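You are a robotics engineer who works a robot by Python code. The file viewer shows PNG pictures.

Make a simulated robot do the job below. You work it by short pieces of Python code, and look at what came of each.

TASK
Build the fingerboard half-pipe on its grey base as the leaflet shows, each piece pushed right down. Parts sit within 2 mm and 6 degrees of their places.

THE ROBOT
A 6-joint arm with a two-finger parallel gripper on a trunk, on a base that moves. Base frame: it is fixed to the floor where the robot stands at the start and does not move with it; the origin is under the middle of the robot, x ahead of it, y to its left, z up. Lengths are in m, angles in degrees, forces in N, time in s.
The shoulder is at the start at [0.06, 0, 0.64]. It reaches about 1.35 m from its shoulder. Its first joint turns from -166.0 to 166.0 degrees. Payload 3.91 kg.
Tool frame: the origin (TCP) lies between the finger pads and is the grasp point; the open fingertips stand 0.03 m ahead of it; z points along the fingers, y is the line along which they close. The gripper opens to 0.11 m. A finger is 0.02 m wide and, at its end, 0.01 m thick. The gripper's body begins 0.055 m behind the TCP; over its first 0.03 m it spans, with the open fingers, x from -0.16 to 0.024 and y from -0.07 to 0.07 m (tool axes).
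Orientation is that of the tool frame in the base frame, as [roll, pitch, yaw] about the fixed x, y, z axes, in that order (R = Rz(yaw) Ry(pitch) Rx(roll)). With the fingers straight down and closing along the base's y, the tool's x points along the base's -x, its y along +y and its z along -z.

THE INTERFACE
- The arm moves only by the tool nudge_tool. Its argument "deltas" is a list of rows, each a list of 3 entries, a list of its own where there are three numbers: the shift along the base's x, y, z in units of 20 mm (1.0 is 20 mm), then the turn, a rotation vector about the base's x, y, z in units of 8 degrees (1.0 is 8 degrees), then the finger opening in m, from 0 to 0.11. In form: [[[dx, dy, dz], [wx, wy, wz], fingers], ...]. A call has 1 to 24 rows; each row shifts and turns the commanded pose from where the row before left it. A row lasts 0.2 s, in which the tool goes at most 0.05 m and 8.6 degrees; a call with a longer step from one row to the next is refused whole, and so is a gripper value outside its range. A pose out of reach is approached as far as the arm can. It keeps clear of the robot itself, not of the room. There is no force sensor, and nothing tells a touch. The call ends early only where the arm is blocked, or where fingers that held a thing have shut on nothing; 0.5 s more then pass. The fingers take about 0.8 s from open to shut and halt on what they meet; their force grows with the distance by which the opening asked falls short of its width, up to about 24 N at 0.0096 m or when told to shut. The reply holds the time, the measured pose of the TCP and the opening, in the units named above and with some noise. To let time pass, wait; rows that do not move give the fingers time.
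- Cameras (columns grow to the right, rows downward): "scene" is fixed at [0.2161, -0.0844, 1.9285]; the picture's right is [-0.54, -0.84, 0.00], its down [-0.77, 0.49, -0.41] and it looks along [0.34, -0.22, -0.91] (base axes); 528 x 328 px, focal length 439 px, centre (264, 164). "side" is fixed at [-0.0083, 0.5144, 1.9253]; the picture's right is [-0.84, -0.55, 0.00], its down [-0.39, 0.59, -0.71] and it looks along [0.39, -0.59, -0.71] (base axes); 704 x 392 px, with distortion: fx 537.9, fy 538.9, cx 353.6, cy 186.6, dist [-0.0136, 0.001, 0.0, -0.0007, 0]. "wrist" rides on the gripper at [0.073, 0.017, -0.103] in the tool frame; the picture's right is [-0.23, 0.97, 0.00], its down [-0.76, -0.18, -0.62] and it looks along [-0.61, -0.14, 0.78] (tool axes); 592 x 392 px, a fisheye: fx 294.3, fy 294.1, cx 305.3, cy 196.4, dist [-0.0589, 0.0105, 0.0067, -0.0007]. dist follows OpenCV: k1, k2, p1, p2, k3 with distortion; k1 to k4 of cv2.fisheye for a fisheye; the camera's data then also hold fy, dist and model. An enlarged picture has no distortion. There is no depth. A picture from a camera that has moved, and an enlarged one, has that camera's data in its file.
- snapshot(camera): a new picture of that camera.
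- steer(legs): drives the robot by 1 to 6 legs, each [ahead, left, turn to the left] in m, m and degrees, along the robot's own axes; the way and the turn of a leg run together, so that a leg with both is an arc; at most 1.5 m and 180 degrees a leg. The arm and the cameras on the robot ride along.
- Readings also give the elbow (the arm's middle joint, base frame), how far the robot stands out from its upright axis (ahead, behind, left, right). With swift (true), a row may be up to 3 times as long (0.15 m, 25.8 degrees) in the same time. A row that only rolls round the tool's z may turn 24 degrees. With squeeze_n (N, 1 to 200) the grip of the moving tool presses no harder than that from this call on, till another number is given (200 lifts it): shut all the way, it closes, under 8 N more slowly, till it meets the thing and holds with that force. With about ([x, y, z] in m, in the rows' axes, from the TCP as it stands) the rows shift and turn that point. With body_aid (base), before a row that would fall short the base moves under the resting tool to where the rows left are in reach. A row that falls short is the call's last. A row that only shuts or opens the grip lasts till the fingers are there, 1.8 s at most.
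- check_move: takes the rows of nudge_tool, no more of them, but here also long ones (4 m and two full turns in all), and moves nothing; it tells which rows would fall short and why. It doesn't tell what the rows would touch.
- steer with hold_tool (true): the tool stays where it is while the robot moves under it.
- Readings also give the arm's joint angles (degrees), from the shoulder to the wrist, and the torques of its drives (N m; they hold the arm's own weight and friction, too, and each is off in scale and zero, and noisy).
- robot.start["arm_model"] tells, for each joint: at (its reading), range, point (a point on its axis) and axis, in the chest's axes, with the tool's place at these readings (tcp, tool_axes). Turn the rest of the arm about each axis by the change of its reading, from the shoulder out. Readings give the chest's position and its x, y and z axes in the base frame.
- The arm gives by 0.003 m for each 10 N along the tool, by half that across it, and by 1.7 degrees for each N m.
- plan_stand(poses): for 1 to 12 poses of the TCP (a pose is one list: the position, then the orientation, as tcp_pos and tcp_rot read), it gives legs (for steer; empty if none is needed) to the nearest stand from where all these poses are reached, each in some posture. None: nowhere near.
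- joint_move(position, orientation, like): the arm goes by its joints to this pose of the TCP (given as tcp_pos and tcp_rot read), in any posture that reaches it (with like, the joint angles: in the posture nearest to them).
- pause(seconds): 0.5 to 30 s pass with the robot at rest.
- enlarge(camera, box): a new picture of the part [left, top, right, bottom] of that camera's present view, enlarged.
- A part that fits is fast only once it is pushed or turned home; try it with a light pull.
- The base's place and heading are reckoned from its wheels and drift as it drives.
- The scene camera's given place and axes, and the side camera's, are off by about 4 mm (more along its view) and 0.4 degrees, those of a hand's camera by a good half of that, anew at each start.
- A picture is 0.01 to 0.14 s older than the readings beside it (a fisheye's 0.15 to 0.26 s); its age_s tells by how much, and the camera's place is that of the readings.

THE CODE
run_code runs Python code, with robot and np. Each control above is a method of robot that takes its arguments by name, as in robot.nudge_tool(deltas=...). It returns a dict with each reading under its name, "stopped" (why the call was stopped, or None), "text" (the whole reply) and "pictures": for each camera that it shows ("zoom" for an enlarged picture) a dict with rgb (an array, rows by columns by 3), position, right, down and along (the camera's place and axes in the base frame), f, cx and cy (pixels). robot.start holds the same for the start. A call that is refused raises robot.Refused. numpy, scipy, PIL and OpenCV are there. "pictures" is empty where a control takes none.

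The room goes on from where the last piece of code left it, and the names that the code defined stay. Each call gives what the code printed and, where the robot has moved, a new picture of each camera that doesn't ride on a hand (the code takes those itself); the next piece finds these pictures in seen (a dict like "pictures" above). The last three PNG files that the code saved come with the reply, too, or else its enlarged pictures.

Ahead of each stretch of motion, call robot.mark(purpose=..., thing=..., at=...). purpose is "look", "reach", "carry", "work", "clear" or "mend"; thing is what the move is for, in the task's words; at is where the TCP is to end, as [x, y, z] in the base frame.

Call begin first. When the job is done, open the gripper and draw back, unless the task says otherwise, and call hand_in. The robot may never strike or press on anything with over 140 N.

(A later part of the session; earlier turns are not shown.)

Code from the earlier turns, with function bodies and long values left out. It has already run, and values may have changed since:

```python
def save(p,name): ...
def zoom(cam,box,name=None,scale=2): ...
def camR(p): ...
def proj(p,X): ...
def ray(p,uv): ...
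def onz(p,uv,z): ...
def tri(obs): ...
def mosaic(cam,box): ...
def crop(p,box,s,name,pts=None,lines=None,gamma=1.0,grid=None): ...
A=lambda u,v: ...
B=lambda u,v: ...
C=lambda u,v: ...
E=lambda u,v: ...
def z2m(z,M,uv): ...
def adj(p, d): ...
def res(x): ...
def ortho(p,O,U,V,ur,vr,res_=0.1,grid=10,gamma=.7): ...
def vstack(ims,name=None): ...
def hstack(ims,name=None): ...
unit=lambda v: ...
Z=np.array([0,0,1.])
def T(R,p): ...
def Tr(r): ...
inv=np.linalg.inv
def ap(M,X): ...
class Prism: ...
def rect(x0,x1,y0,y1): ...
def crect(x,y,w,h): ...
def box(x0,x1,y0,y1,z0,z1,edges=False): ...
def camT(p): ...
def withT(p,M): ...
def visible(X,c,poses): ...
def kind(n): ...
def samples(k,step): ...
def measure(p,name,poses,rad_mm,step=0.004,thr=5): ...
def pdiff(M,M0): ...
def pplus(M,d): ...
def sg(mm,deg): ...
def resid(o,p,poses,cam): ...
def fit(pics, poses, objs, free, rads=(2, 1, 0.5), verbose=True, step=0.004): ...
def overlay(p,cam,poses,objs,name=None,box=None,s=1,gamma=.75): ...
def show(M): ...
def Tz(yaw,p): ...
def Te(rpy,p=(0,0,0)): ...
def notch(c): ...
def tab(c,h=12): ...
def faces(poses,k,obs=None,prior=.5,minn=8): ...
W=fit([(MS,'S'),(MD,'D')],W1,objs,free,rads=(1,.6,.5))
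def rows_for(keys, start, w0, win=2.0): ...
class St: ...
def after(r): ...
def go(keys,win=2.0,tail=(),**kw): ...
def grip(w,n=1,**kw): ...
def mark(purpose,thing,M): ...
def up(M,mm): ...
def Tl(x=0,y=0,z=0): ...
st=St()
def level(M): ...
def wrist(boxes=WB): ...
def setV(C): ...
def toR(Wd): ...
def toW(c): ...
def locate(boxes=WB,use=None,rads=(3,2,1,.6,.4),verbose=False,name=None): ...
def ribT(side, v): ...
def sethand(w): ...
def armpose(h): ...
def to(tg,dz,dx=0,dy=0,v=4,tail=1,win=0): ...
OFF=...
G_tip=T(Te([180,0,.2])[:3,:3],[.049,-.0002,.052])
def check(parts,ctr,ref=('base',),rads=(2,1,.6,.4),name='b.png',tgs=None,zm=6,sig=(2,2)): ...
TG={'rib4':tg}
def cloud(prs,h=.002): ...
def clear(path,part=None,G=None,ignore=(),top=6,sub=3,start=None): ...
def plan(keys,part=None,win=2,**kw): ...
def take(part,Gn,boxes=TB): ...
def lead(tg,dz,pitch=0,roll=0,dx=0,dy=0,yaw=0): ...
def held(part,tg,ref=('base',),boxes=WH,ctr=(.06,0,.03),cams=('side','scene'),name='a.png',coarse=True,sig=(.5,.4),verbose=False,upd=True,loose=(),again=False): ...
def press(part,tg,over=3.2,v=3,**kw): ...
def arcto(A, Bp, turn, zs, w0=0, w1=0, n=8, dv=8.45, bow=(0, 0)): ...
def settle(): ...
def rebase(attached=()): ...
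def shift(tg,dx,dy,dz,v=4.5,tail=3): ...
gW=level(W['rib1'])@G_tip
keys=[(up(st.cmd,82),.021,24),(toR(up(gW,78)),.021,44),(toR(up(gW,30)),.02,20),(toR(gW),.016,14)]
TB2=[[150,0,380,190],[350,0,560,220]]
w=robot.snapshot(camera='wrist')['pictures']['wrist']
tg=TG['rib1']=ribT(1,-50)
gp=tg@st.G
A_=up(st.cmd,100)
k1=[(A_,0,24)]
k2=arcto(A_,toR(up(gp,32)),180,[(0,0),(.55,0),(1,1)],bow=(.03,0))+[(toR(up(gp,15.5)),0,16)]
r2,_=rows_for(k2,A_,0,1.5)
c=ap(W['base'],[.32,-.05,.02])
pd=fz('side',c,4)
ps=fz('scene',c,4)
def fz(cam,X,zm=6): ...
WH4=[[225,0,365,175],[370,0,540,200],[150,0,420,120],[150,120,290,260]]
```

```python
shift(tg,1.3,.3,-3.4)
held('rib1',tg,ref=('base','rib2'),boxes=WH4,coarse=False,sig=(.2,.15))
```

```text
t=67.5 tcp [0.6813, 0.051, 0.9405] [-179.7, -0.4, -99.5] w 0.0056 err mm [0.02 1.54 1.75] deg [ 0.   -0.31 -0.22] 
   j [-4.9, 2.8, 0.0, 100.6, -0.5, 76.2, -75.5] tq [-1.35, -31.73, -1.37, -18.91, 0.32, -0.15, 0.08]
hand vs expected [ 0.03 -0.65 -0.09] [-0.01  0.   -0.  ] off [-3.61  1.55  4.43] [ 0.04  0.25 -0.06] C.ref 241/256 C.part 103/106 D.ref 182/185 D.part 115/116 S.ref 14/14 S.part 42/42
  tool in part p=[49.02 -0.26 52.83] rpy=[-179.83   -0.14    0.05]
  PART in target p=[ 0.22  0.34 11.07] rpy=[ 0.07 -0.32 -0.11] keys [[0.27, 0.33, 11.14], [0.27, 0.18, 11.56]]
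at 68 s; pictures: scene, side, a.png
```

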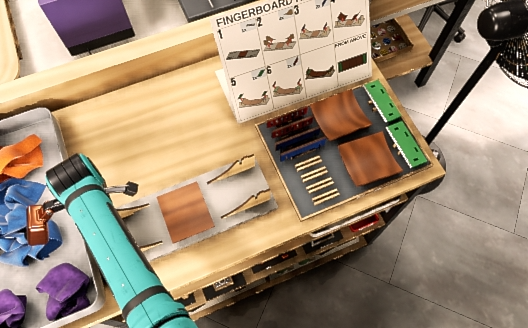

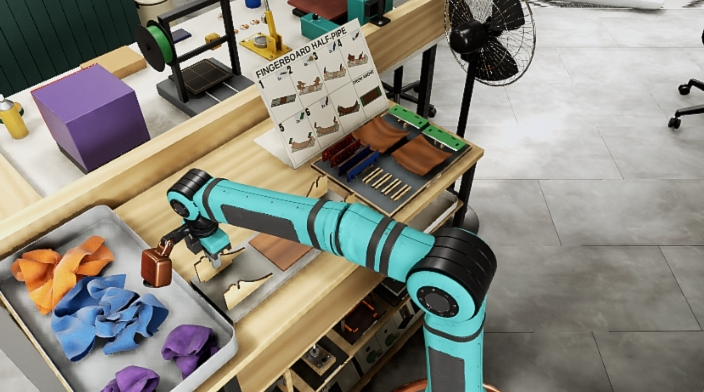

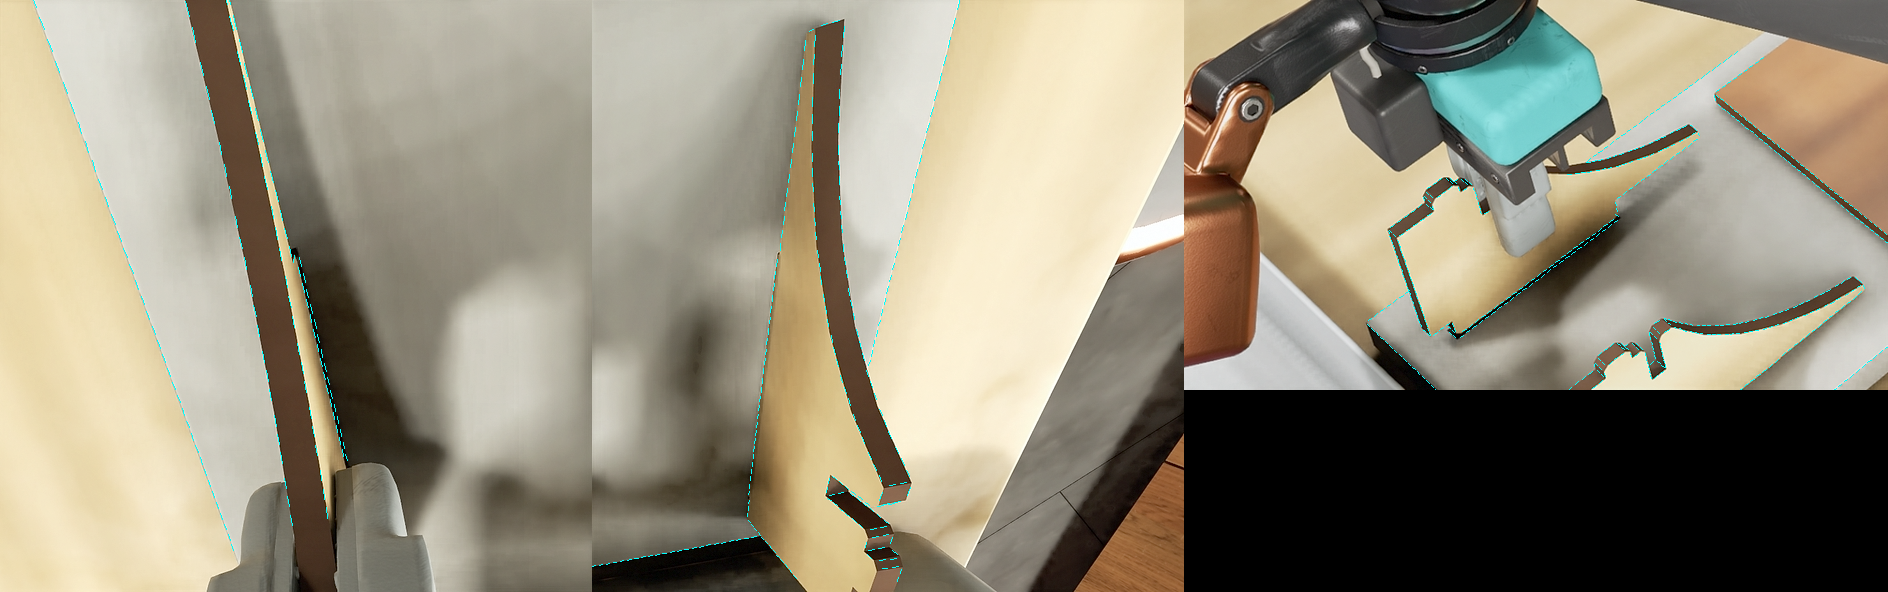

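```python
shift(tg,-.2,-.3,-3.2)
held('rib1',tg,ref=('base','rib2'),boxes=WH4,coarse=True,sig=(.2,.15))
```

```text
t=68.4 tcp [0.6804, 0.0521, 0.9358] [-179.7, -0.4, -99.5] w 0.0056 err mm [-0.62  2.4   0.25] deg [ 0.   -0.31 -0.22] 
   j [-5.0, 2.9, 0.0, 100.9, -0.5, 75.9, -75.4] tq [-1.12, -31.86, -1.32, -18.36, 0.2, -0.3, 0.05]
hand vs expected [0.15 0.75 0.68] [-0.11 -0.13 -0.01] off [-3.76  0.8   3.74] [ 0.16  0.37 -0.05] C.ref 239/268 C.part 102/105 D.ref 194/200 D.part 96/97 S.ref 18/18 S.part 37/39
  tool in part p=[48.56 -0.31 53.86] rpy=[-179.9    -0.31    0.07]
  PART in target p=[-0.36  0.35  7.6 ] rpy=[ 0.29 -0.23 -0.14] keys [[-0.32, 0.38, 7.65], [-0.32, 0.19, 7.96]]
at 68 s; pictures: scene, side, a.png
```

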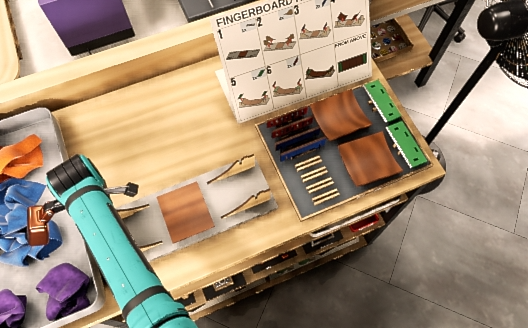

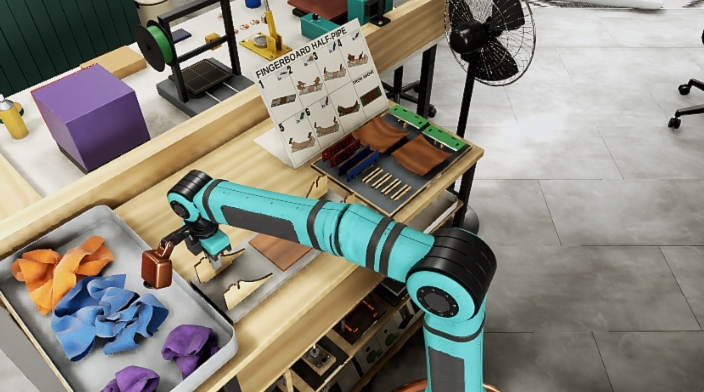

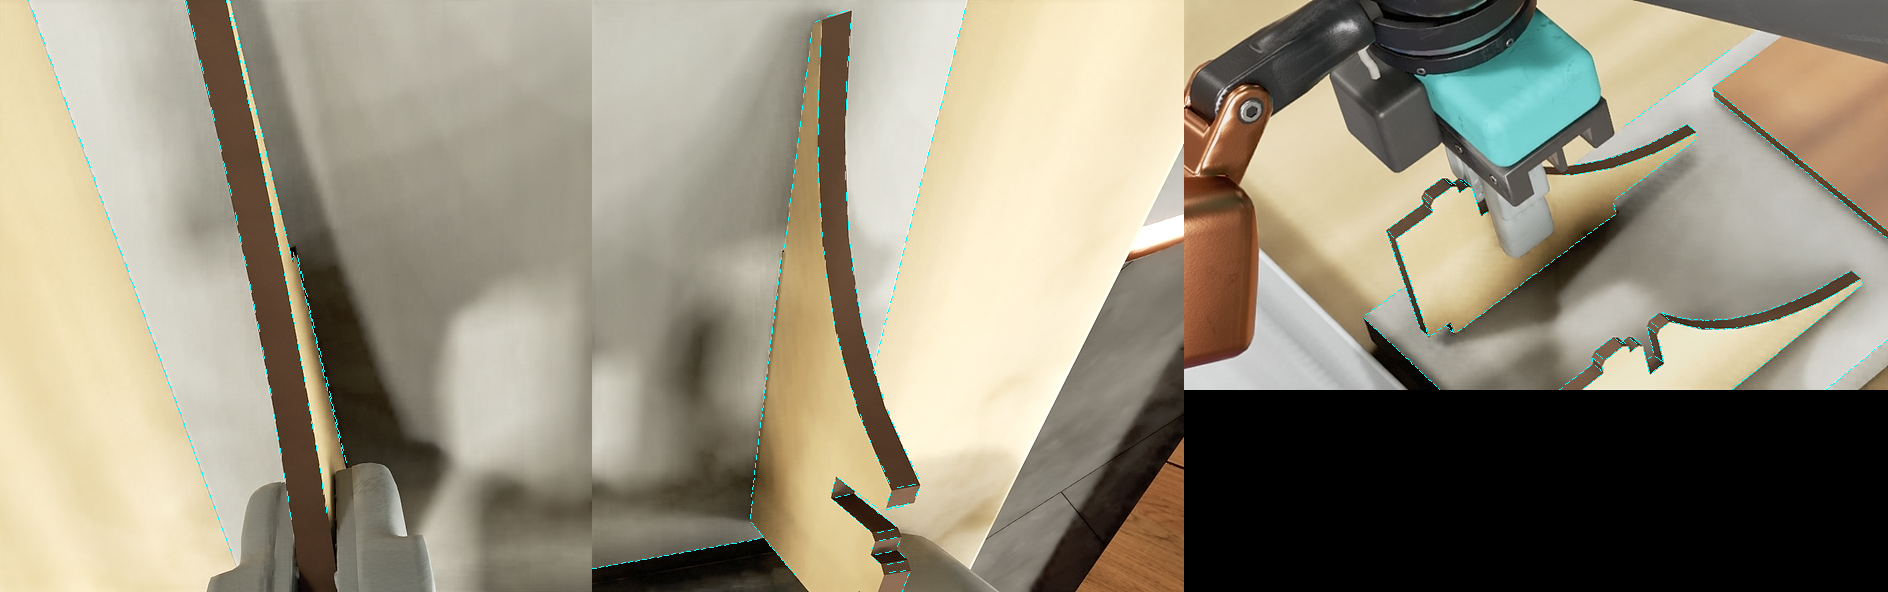

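```python
st.G[2,3]=.0521;st.G[0,3]=.0489
mark('work','side rib 4',toR(tg@st.G))
off=st.off.copy();shift(tg,.1,-.15,-12,v=3.5,tail=2);st.off[2]-=.003
held('rib1',tg,ref=('base','rib2'),boxes=WH4,coarse=True,sig=(.3,.2))
```

```text
t=69.7 tcp [0.6818, 0.051, 0.9282] [179.8, -0.3, -99.3] w 0.0057 err mm [0.94 1.37 4.65] deg [ 0.18  0.17 -0.02] 
   j [-4.8, 3.3, 0.0, 101.4, -0.2, 75.4, -75.9] tq [-1.76, -24.18, -1.26, -15.95, 0.28, -1.23, 0.07]
hand vs expected [ 0.79 -0.96  0.1 ] [0.42 0.39 0.15] off [-4.55  1.76  0.65] [-0.27 -0.02 -0.19] C.ref 239/247 C.part 84/85 D.ref 204/207 D.part 92/93 S.ref 21/21 S.part 36/38
  tool in part p=[48.99 -0.24 52.56] rpy=[-179.73   -0.27   -0.05]
  PART in target p=[-0.17  0.27  0.26] rpy=[-0.33  0.08  0.12] keys [[-0.19, 0.23, 0.24], [-0.19, 0.4, 0.14]]
at 70 s; pictures: scene, side, a.png
```

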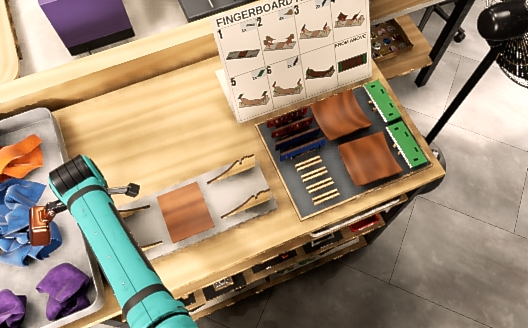

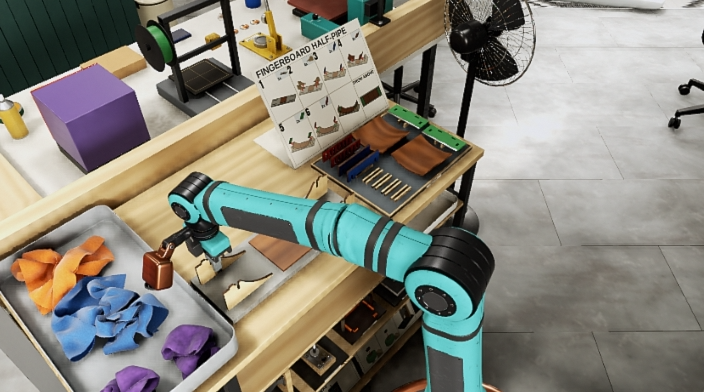

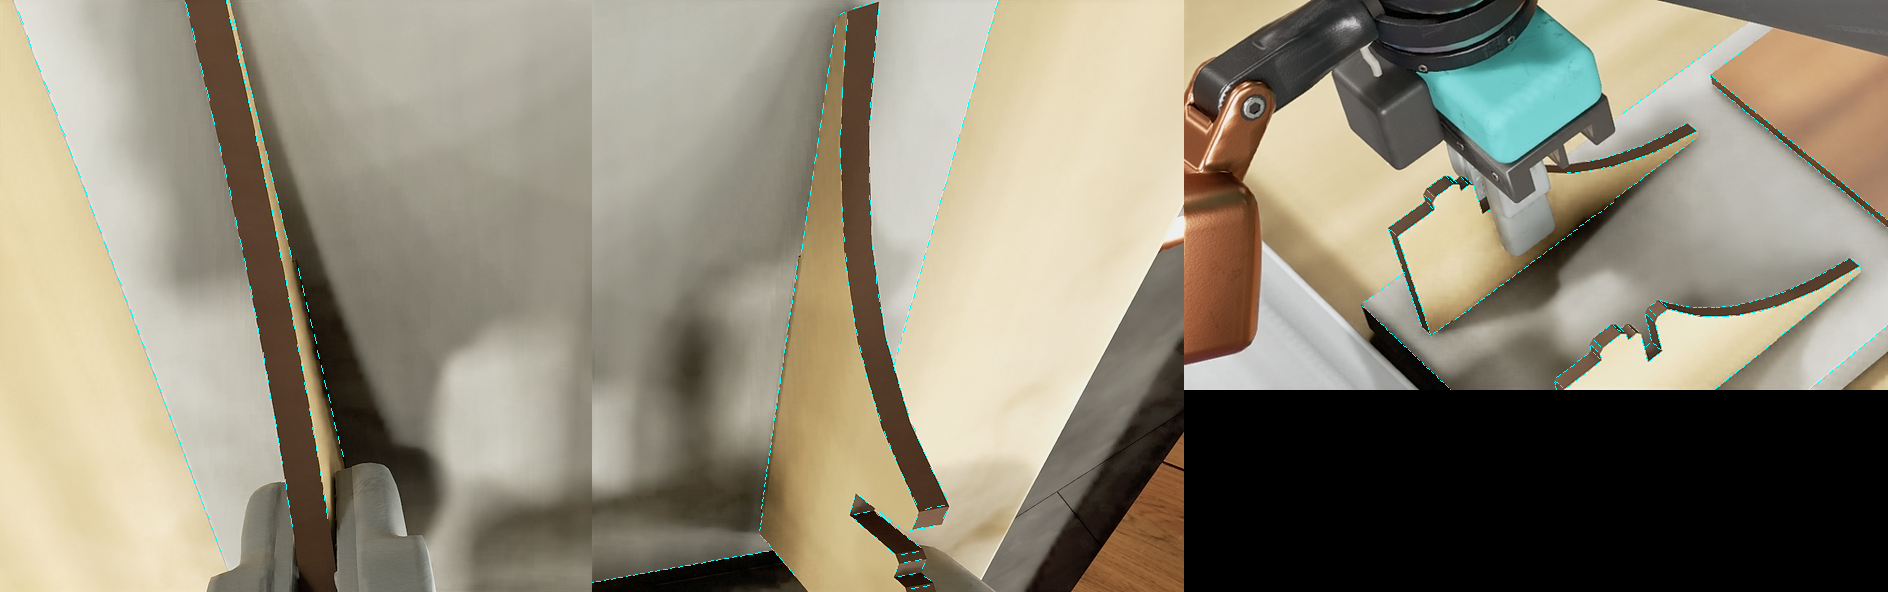

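```python
mark('clear','side rib 4',up(st.cmd,82));grip(.021)
st.off=OFF['tray'].copy()
G_br=T(Te([180,0,180.1])[:3,:3],[0,.0002,.006]);gW=level(W['brace2'])@G_br
keys=[(up(st.cmd,82),.021,24),(toR(up(gW,92)),.021,44),(toR(up(gW,28)),.02,24),(toR(gW),.016,14)]
plan(keys)
mark('reach','blue brace 1',toR(gW));go(keys,tail=[.016]*2)
TB3=[[225,0,400,190],[70,30,280,230]]
locate(TB3,name='a.png');print(show(inv(W['brace2'])@st.V))
check(['rib1','rib2'],ap(tg,[.06,-.05,.02]))
```

```text
t=70.8 tcp [0.6809, 0.0522, 0.9257] [180.0, -0.4, -99.3] w 0.0208 err mm [0.04 2.57 2.15] deg [ 0.05 -0.01 -0.02] 
   j [-4.9, 3.2, 0.0, 101.7, -0.4, 75.0, -75.7] tq [-1.7, -31.66, -1.19, -18.29, 0.33, -0.22, 0.17]
rows 22 clearances: fingers-brace2 4.8@21; fingers-rib1 7.0@0; fingers-tray 7.7@21; fingers-brace1 9.5@21; gadget-bin 17.9@0; fingers-base 20.7@0
t=76.4 tcp [0.5867, -0.4441, 0.9135] [-179.8, -0.2, -99.7] w 0.0178 err mm [-0.31  1.88  1.31] deg [-0.11 -0.08 -0.12] 
   j [40.1, 9.5, 0.0, 95.3, -0.1, 74.7, -120.3] tq [-1.49, -38.65, -0.79, -18.34, 0.22, 0.11, 0.09]
hand p=[ 592.64 -448.93  907.58] rpy=[-179.73   -0.22  -99.65] vs expected [ 0.62  0.15 -0.01] [-0.26 -0.23 -0.37] n 547 in 537 off [-5.62  2.95  4.61] [0.14 0.15 0.07]
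p=[ 0.25 -0.39  5.99] rpy=[-179.74   -0.21  179.73]
  rib1 D n=122 in=121 med=0.05mm | S n=96 in=88 med=0.06mm
  rib2 D n=115 in=113 med=0.05mm | S n=91 in=82 med=0.08mm
  base D n=180 in=178 med=0.06mm | S n=81 in=81 med=0.05mm
rib1 in its place: p=[-0.09  0.34  0.14] rpy=[-0.16 -0.01  0.04]
rib2 in its place: p=[ 0.03 -0.18  0.33] rpy=[-0.11 -0.05 -0.01]
at 76 s; pictures: scene, side, a.png, b.png
```

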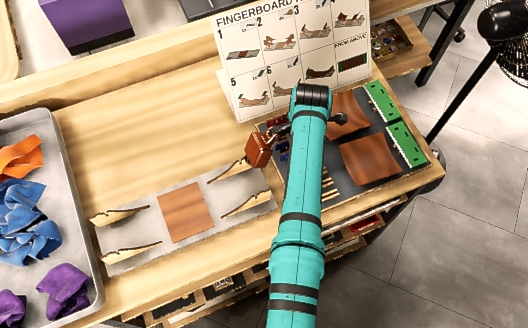

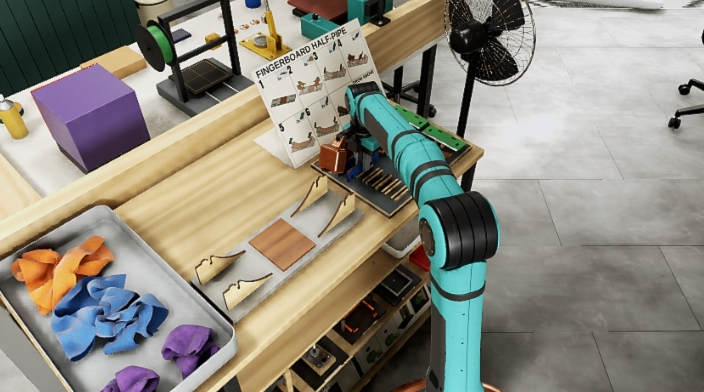

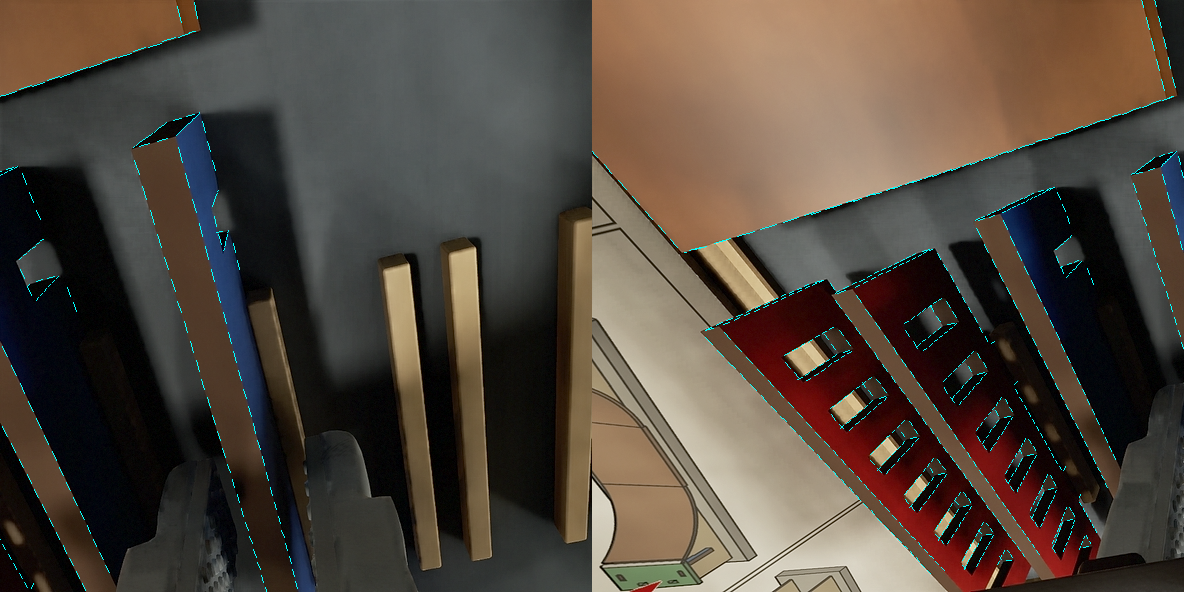

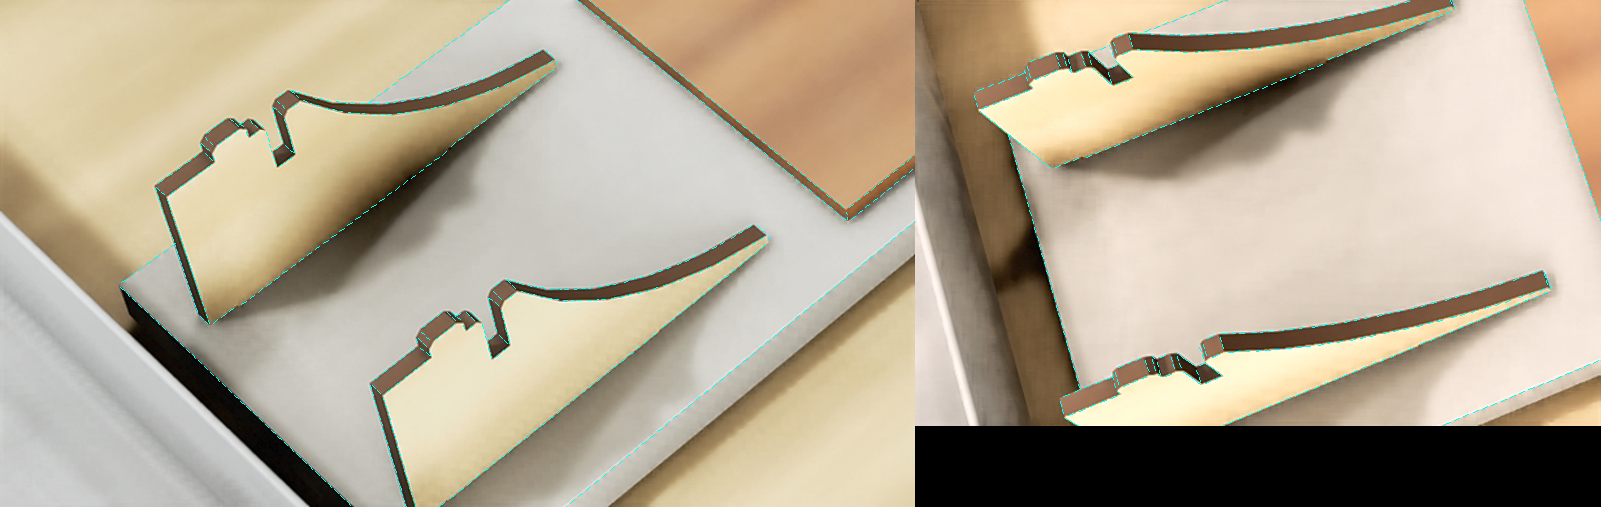

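```python
take('brace2',G_br)
def over(a,b_,s,z,turn):
    p=ap(W[a],[s/1000,0,z/1000]);q=ap(W[b_],[s/1000,0,z/1000]);y=unit(np.r_[(p-q)[:2],0]);y*=np.sign(y@W[a][:3,1])
    c=(p+q)/2;c[2]=W['base'][2,3]+(z+.3)/1000
    return T(np.c_[np.cross(y,Z),y,Z],c)@Tz(turn,[0,0,0])
TG['brace2']=ribT(-1,0)@Tz(-90,[.038,0,.064]);tg=over('rib3','rib4',38,64,-90);print(show(inv(TG['brace2'])@tg))
gp=tg@st.G;st.off=OFF['R'].copy();st.off[1]=.0022
A_=up(st.cmd,92)
keys=[(A_,0,24)]+arcto(A_,toR(up(gp,66)),-90,[(0,0),(.3,1),(1,1)],bow=(-.015,0))+[(toR(up(gp,46)),0,14)]
rows=plan(keys,'brace2');print(robot.check_move(deltas=rows)['text'])
mark('carry','blue brace 1',toR(gp));go(keys,tail=[0]*3)
st.key=np.array([[-.05,0,-.04],[.05,0,-.04]])
WH5=[[235,0,375,160],[120,0,420,150],[250,0,520,230],[150,110,300,260]]
BK=dict(ref=('base','rib3','rib4'),boxes=WH5,ctr=(0,.01,-.055))
held('brace2',tg,loose=('rib3','rib4'),**BK)
```

```text
t=76.9 tcp [0.5869, -0.4444, 0.9133] [-179.9, -0.2, -99.7] w 0.0053 err mm [-0.11  1.58  1.11] deg [-0.09  0.01 -0.12] 
   j [40.1, 9.5, 0.0, 95.3, -0.1, 74.8, -120.4] tq [-1.22, -38.37, -1.33, -17.96, 0.08, -0.02, 0.1]
p=[0.3  0.33 0.3 ] rpy=[-0.    0.   -0.06]
rows 18 clearances: part-tray 0.5@0; part-rib4 6.4@17; part-rib3 6.5@17; part-table 7.2@0; fingers-tray 9.4@0; part-sheet1 10.4@0
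every row is in reach
t=81.2 tcp [0.5796, -0.2695, 0.9937] [-179.7, 0.0, 170.7] w 0.0053 err mm [1.   1.62 2.36] deg [-0.15  0.02  0.11] 
   j [27.4, -1.3, 0.0, 99.6, -0.2, 81.5, -18.1] tq [-1.45, -26.99, -1.93, -19.4, 0.18, -0.24, 0.05]
hand vs expected [-0.11  1.13  1.64] [-0.31  0.03  0.04] off [-4.39  1.07  3.26] [ 0.16 -0.01 -0.33] C.ref 780/797 C.part 181/181 D.ref 251/254 D.part 93/99 S.ref 47/47
  tool in part p=[1.1  0.18 6.69] rpy=[-179.88   -0.24 -179.97]
  PART in target p=[-1.12  1.09 46.94] rpy=[-0.19 -0.26  0.1 ] keys [[-0.94, 0.87, 46.72], [-0.94, 1.05, 47.17]]
    rib3 p=[ 0.32 -0.47 -0.03] rpy=[ 0.29 -0.04 -0.03]
    rib4 p=[0.53 0.09 0.37] rpy=[ 0.16 -0.03  0.13]
at 81 s; pictures: scene, side, a.png
```

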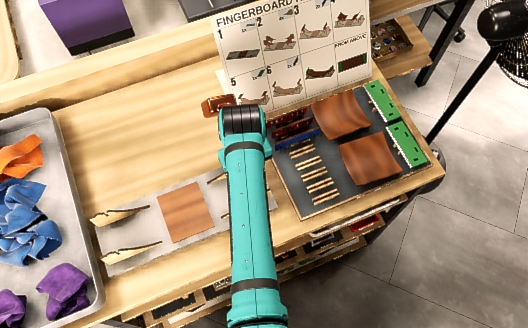

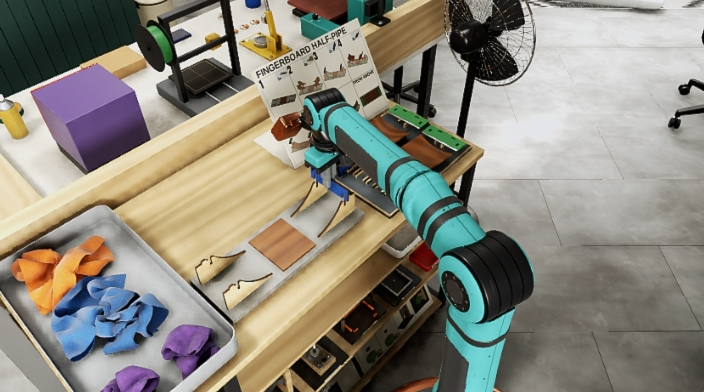

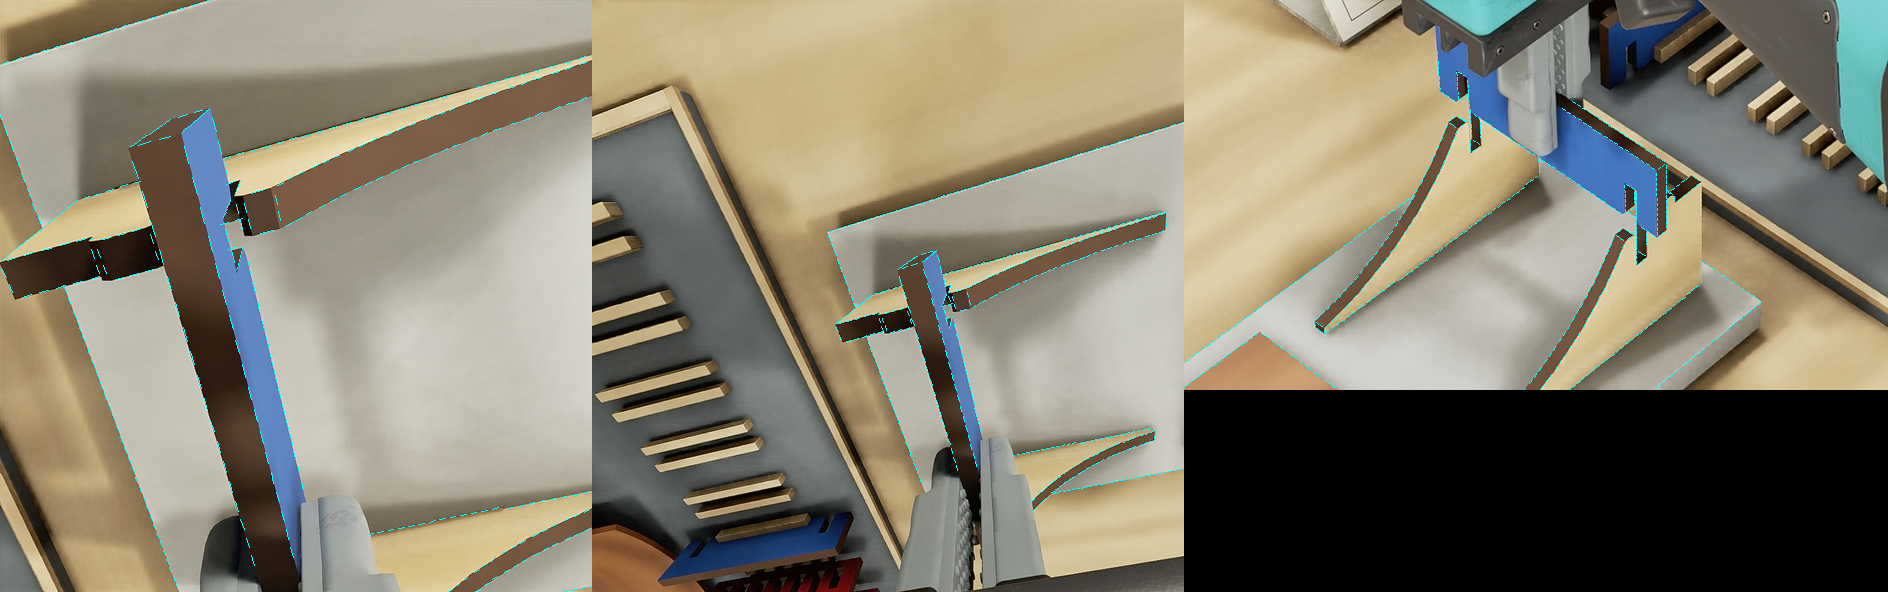

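```python
def shiftp(tg,d):return pplus(st.cmd,np.r_[tg[:3,:3]@np.array(d)/1000,0,0,0])
go([(shiftp(tg,[.9,-.9,-5]),0,5),(shiftp(tg,[.9,-.9,-24]),0,6.4)],win=0,tail=[0]*3)
held('brace2',tg,**BK)
```

```text
t=82.9 tcp [0.5797, -0.2705, 0.9689] [-179.7, 0.0, 170.7] w 0.0053 err mm [0.36 1.65 1.56] deg [-0.15  0.02  0.11] 
   j [27.4, -1.0, 0.0, 101.8, -0.2, 78.9, -18.1] tq [-0.79, -27.76, -0.86, -19.53, 0.2, -0.2, 0.13]
hand vs expected [ 0.38  0.43 -0.68] [-0.04 -0.    0.06] off [-4.77  0.63  3.94] [ 0.2  -0.   -0.38] C.ref 692/705 C.part 159/160 D.ref 266/268 D.part 82/83 S.ref 53/53
  tool in part p=[1.12 0.21 6.75] rpy=[-179.9    -0.25 -179.92]
  PART in target p=[ 0.07  0.65 22.21] rpy=[-0.25 -0.27  0.11] keys [[0.27, 0.37, 21.97], [0.26, 0.57, 22.45]]
at 83 s; pictures: scene, side, a.png
```

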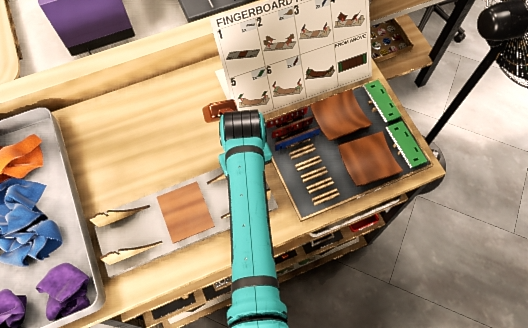

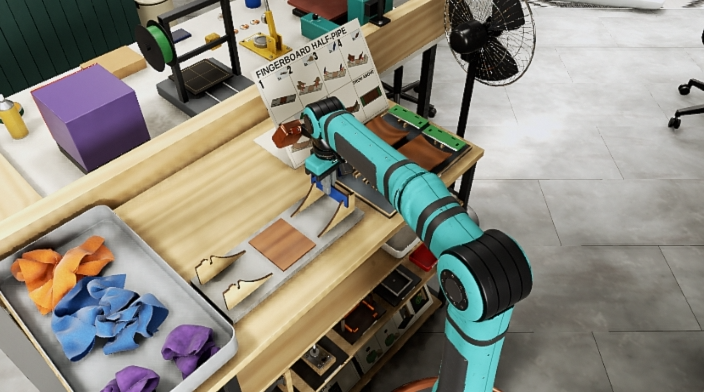

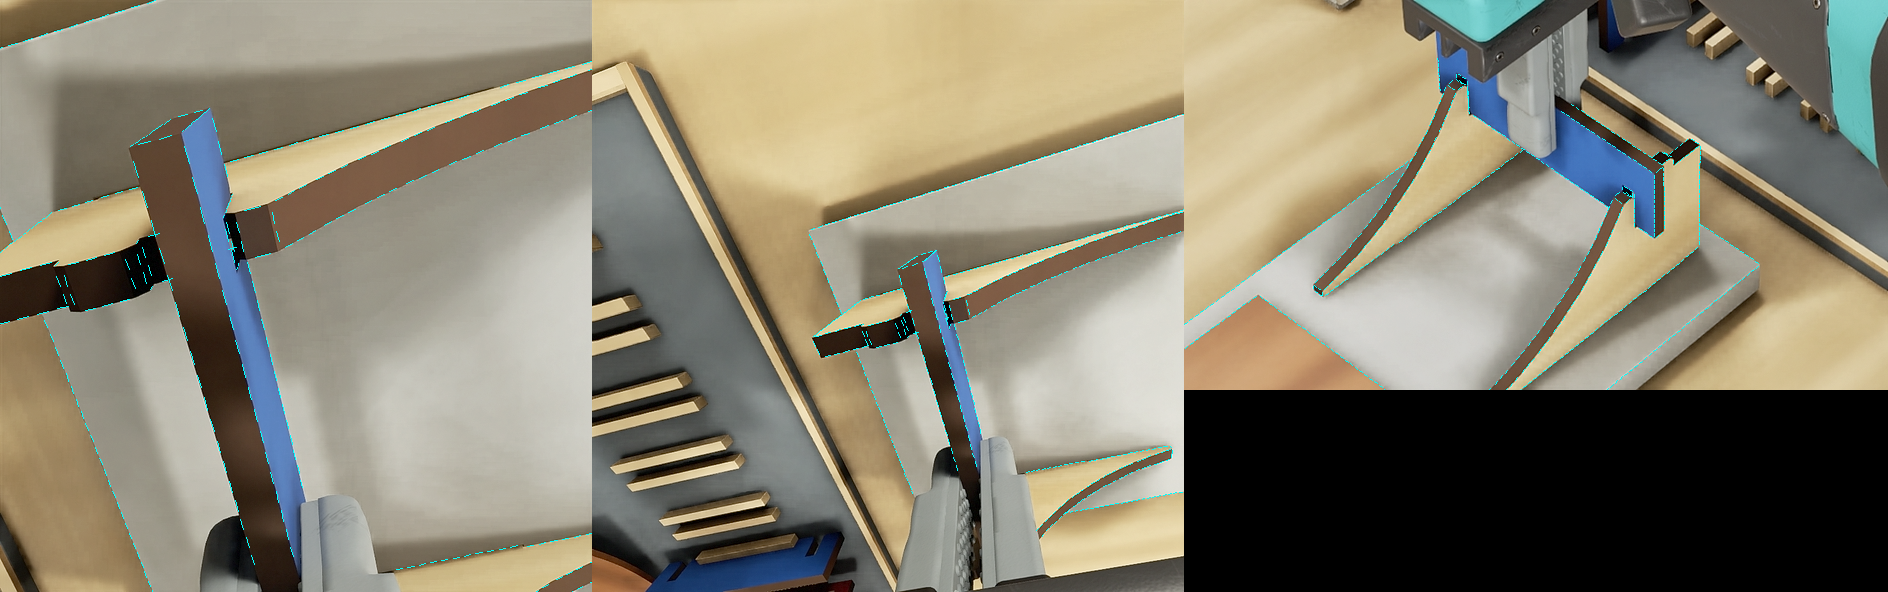

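```python
mark('work','blue brace 1',toR(tg@st.G))
go([(shiftp(tg,[-.15,-.6,-2.5]),0,3),(shiftp(tg,[-.15,-.6,-7]),0,2.3)],win=0,tail=[0]*2)
held('brace2',tg,**BK)
```

```text
t=84.0 tcp [0.5788, -0.2706, 0.962] [-179.7, -0.1, 170.7] w 0.0053 err mm [-0.3   2.12  1.66] deg [-0.13  0.12  0.11] 
   j [27.6, -1.0, 0.0, 102.5, -0.2, 78.2, -18.3] tq [-1.33, -27.77, -1.39, -18.58, 0.19, -0.33, 0.05]
hand vs expected [-0.95  0.27  0.58] [-0.25  0.08 -0.02] off [-3.82  0.37  3.35] [ 0.45 -0.08 -0.36] C.ref 654/686 C.part 167/167 D.ref 230/275 D.part 58/72 S.ref 51/55
  tool in part p=[1.1  0.23 6.7 ] rpy=[-179.89   -0.16 -179.88]
  PART in target p=[-1.05  0.11 15.84] rpy=[-0.51 -0.15  0.05] keys [[-0.95, -0.28, 15.72], [-0.95, -0.2, 15.97]]
at 84 s; pictures: scene, side, a.png
```

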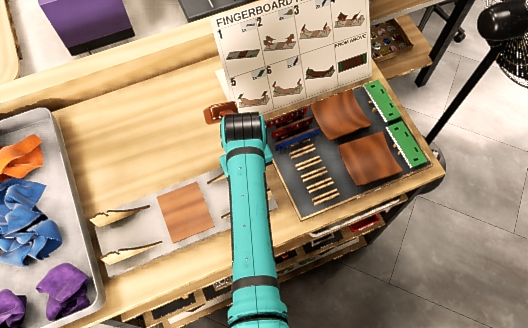

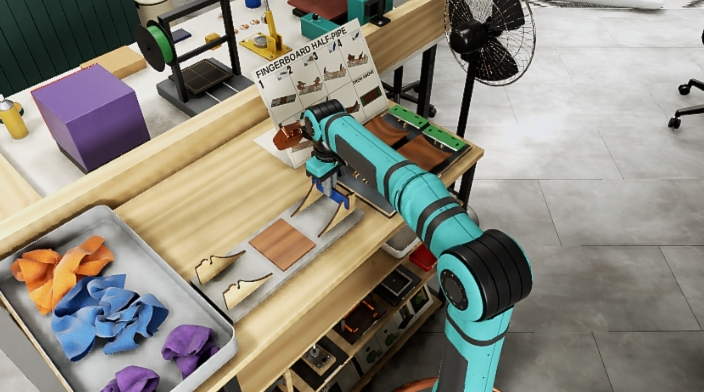

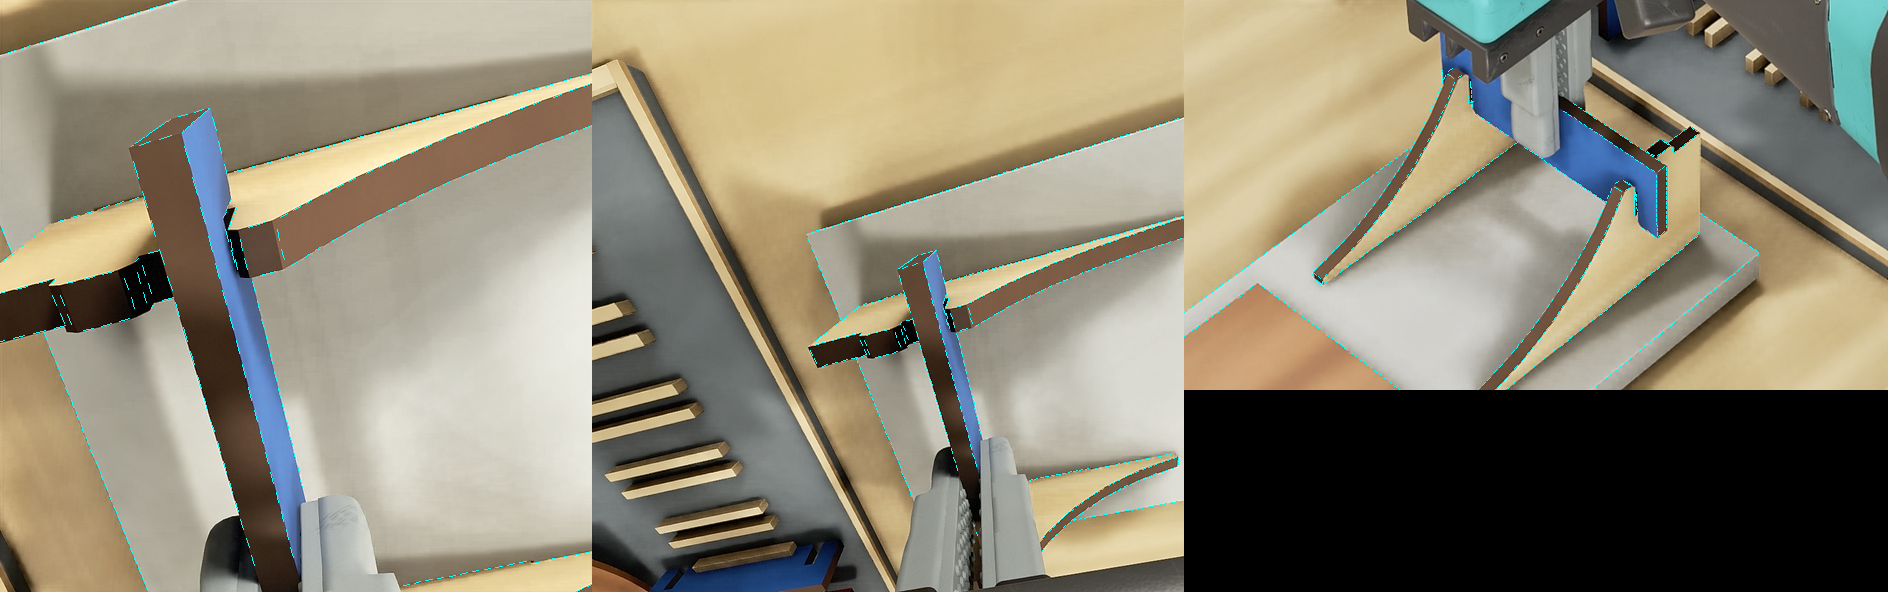

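```python
go([(shiftp(tg,[.4,0,-18.5]),0,4)],win=0,tail=[0]*3);st.off[2]-=.0026
held('brace2',tg,loose=('rib3','rib4'),sig=(.8,.4),**BK)
```

```text
t=85.7 tcp [0.5787, -0.2722, 0.9459] [-179.9, -0.2, 170.8] w 0.0053 err mm [-0.79  0.58  4.06] deg [0.08 0.18 0.21] 
   j [27.6, -0.6, 0.0, 103.7, -0.2, 76.8, -18.3] tq [-0.66, -23.66, -0.88, -15.23, -0.07, -0.51, 0.08]
hand vs expected [ 0.13 -1.08 -0.22] [0.29 0.14 0.03] off [-3.94  1.45  0.97] [ 0.16 -0.22 -0.39] C.ref 637/642 C.part 163/163 D.ref 286/292 D.part 67/67 S.ref 54/57
  tool in part p=[1.08 0.21 6.83] rpy=[-179.9    -0.18 -179.87]
  PART in target p=[-0.36 -0.89 -0.4 ] rpy=[-0.25  0.02  0.07] keys [[-0.38, -1.13, -0.38], [-0.38, -1.01, -0.42]]
    rib3 p=[-0.06 -0.25 -0.05] rpy=[ 0.18 -0.13  0.  ]
    rib4 p=[-0.16  0.15  0.35] rpy=[-0.1  -0.05 -0.04]
at 86 s; pictures: scene, side, a.png
```

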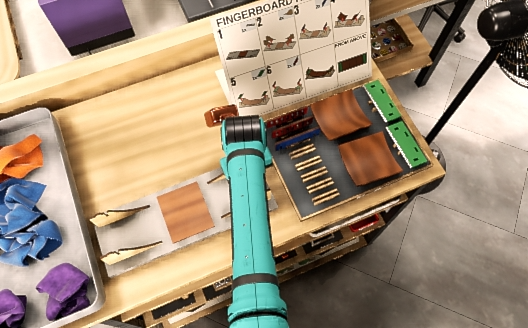

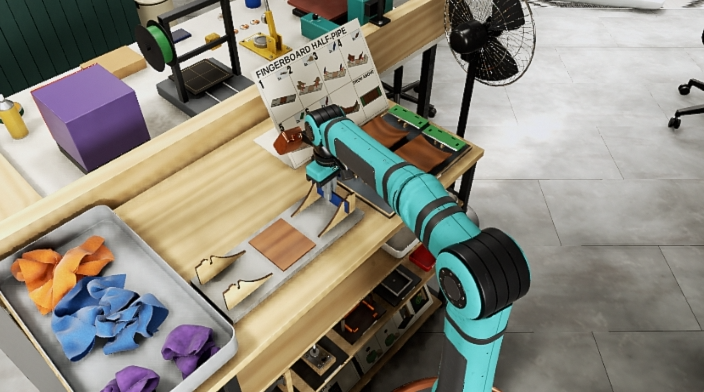

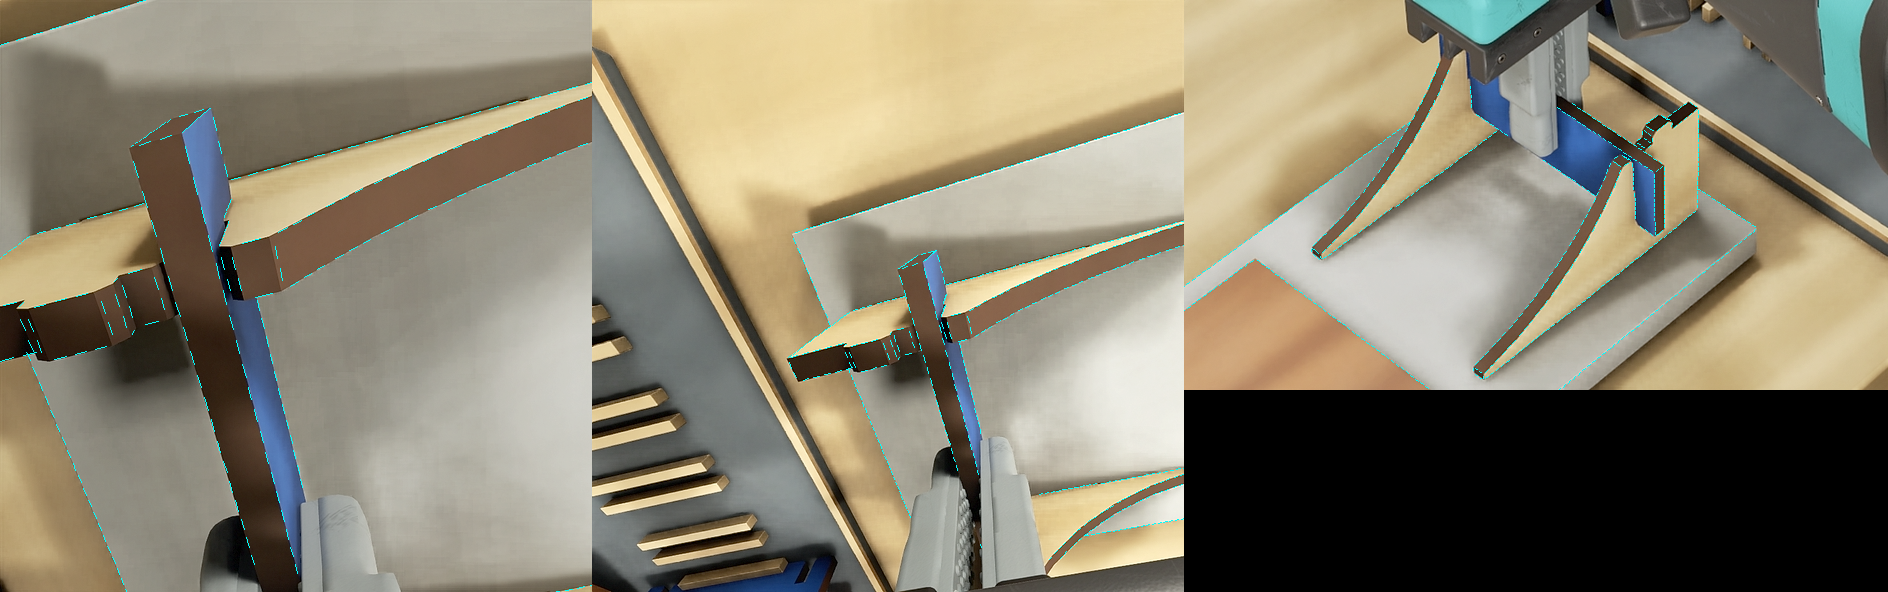

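```python
OFF['R171']=np.r_[np.array([-4.2,1.2,3.8])/1000,np.radians([.16,-.05,-.35])]
mark('clear','blue brace 1',up(st.cmd,50));grip(.021)
st.off=OFF['tray'].copy();st.off[0]=-.0054
gW=level(W['brace1'])@G_br;A_=up(st.cmd,50)
keys=[(A_,.021,20)]+arcto(A_,toR(up(gW,44)),90,[(0,0),(.3,0),(1,1)],.021,.021,bow=(-.01,0))+[(toR(up(gW,24)),.02,20),(toR(gW),.016,14)]
rows=plan(keys)
mark('reach','blue brace 2',toR(gW));go(keys,tail=[.016]*3)
locate(TB3,name='a.png');print(show(inv(W['brace1'])@st.V))
check(['brace2','rib3','rib4'],ap(tg,[0,.02,-.035]))
```

```text
t=86.3 tcp [0.5792, -0.2719, 0.9443] [-179.7, 0.0, 170.6] w 0.0213 err mm [-0.29  0.88  2.46] deg [-0.15  0.02  0.01] 
   j [27.6, -0.7, 0.0, 104.1, -0.3, 76.2, -18.3] tq [-0.61, -27.39, -0.92, -19.04, 0.25, -0.29, 0.07]
rows 18 clearances: fingers-brace1 4.8@17; fingers-brace2 6.0@2; fingers-tray 7.6@17; fingers-rail2 9.5@16; fingers-table 21.3@17
t=90.6 tcp [0.6209, -0.4511, 0.9141] [179.9, 0.3, -99.6] w 0.0161 err mm [0.68 0.38 2.03] deg [0.43 0.13 0.01] 
   j [38.9, 12.5, 0.0, 91.4, 0.3, 76.1, -119.3] tq [-0.31, -42.64, -0.88, -18.5, 0.37, -0.06, 0.11]
hand p=[ 626.65 -454.15  907.84] rpy=[-179.95    0.25  -99.54] vs expected [1.03 0.43 0.36] [ 0.24 -0.09 -0.23] n 483 in 479 off [-6.43  2.67  4.24] [-0.36  0.01 -0.07]
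p=[ 0.59 -0.75  6.36] rpy=[-179.99    0.31  179.87]
  brace2 D n=117 in=117 med=0.03mm | S n=106 in=105 med=0.03mm
  rib3 D n=92 in=91 med=0.05mm | S n=74 in=73 med=0.05mm
  rib4 D n=93 in=90 med=0.05mm | S n=76 in=73 med=0.05mm
  base D n=135 in=134 med=0.05mm | S n=95 in=95 med=0.04mm
brace2 in its place: p=[ 0.29 -0.82 -0.45] rpy=[ 0.01 -0.01  0.06]
rib3 in its place: p=[-0.39 -0.36 -0.11] rpy=[ 0.27 -0.11  0.02]
rib4 in its place: p=[-0.44  0.04  0.09] rpy=[ 0.05 -0.05 -0.04]
at 91 s; pictures: scene, side, a.png, b.png
```

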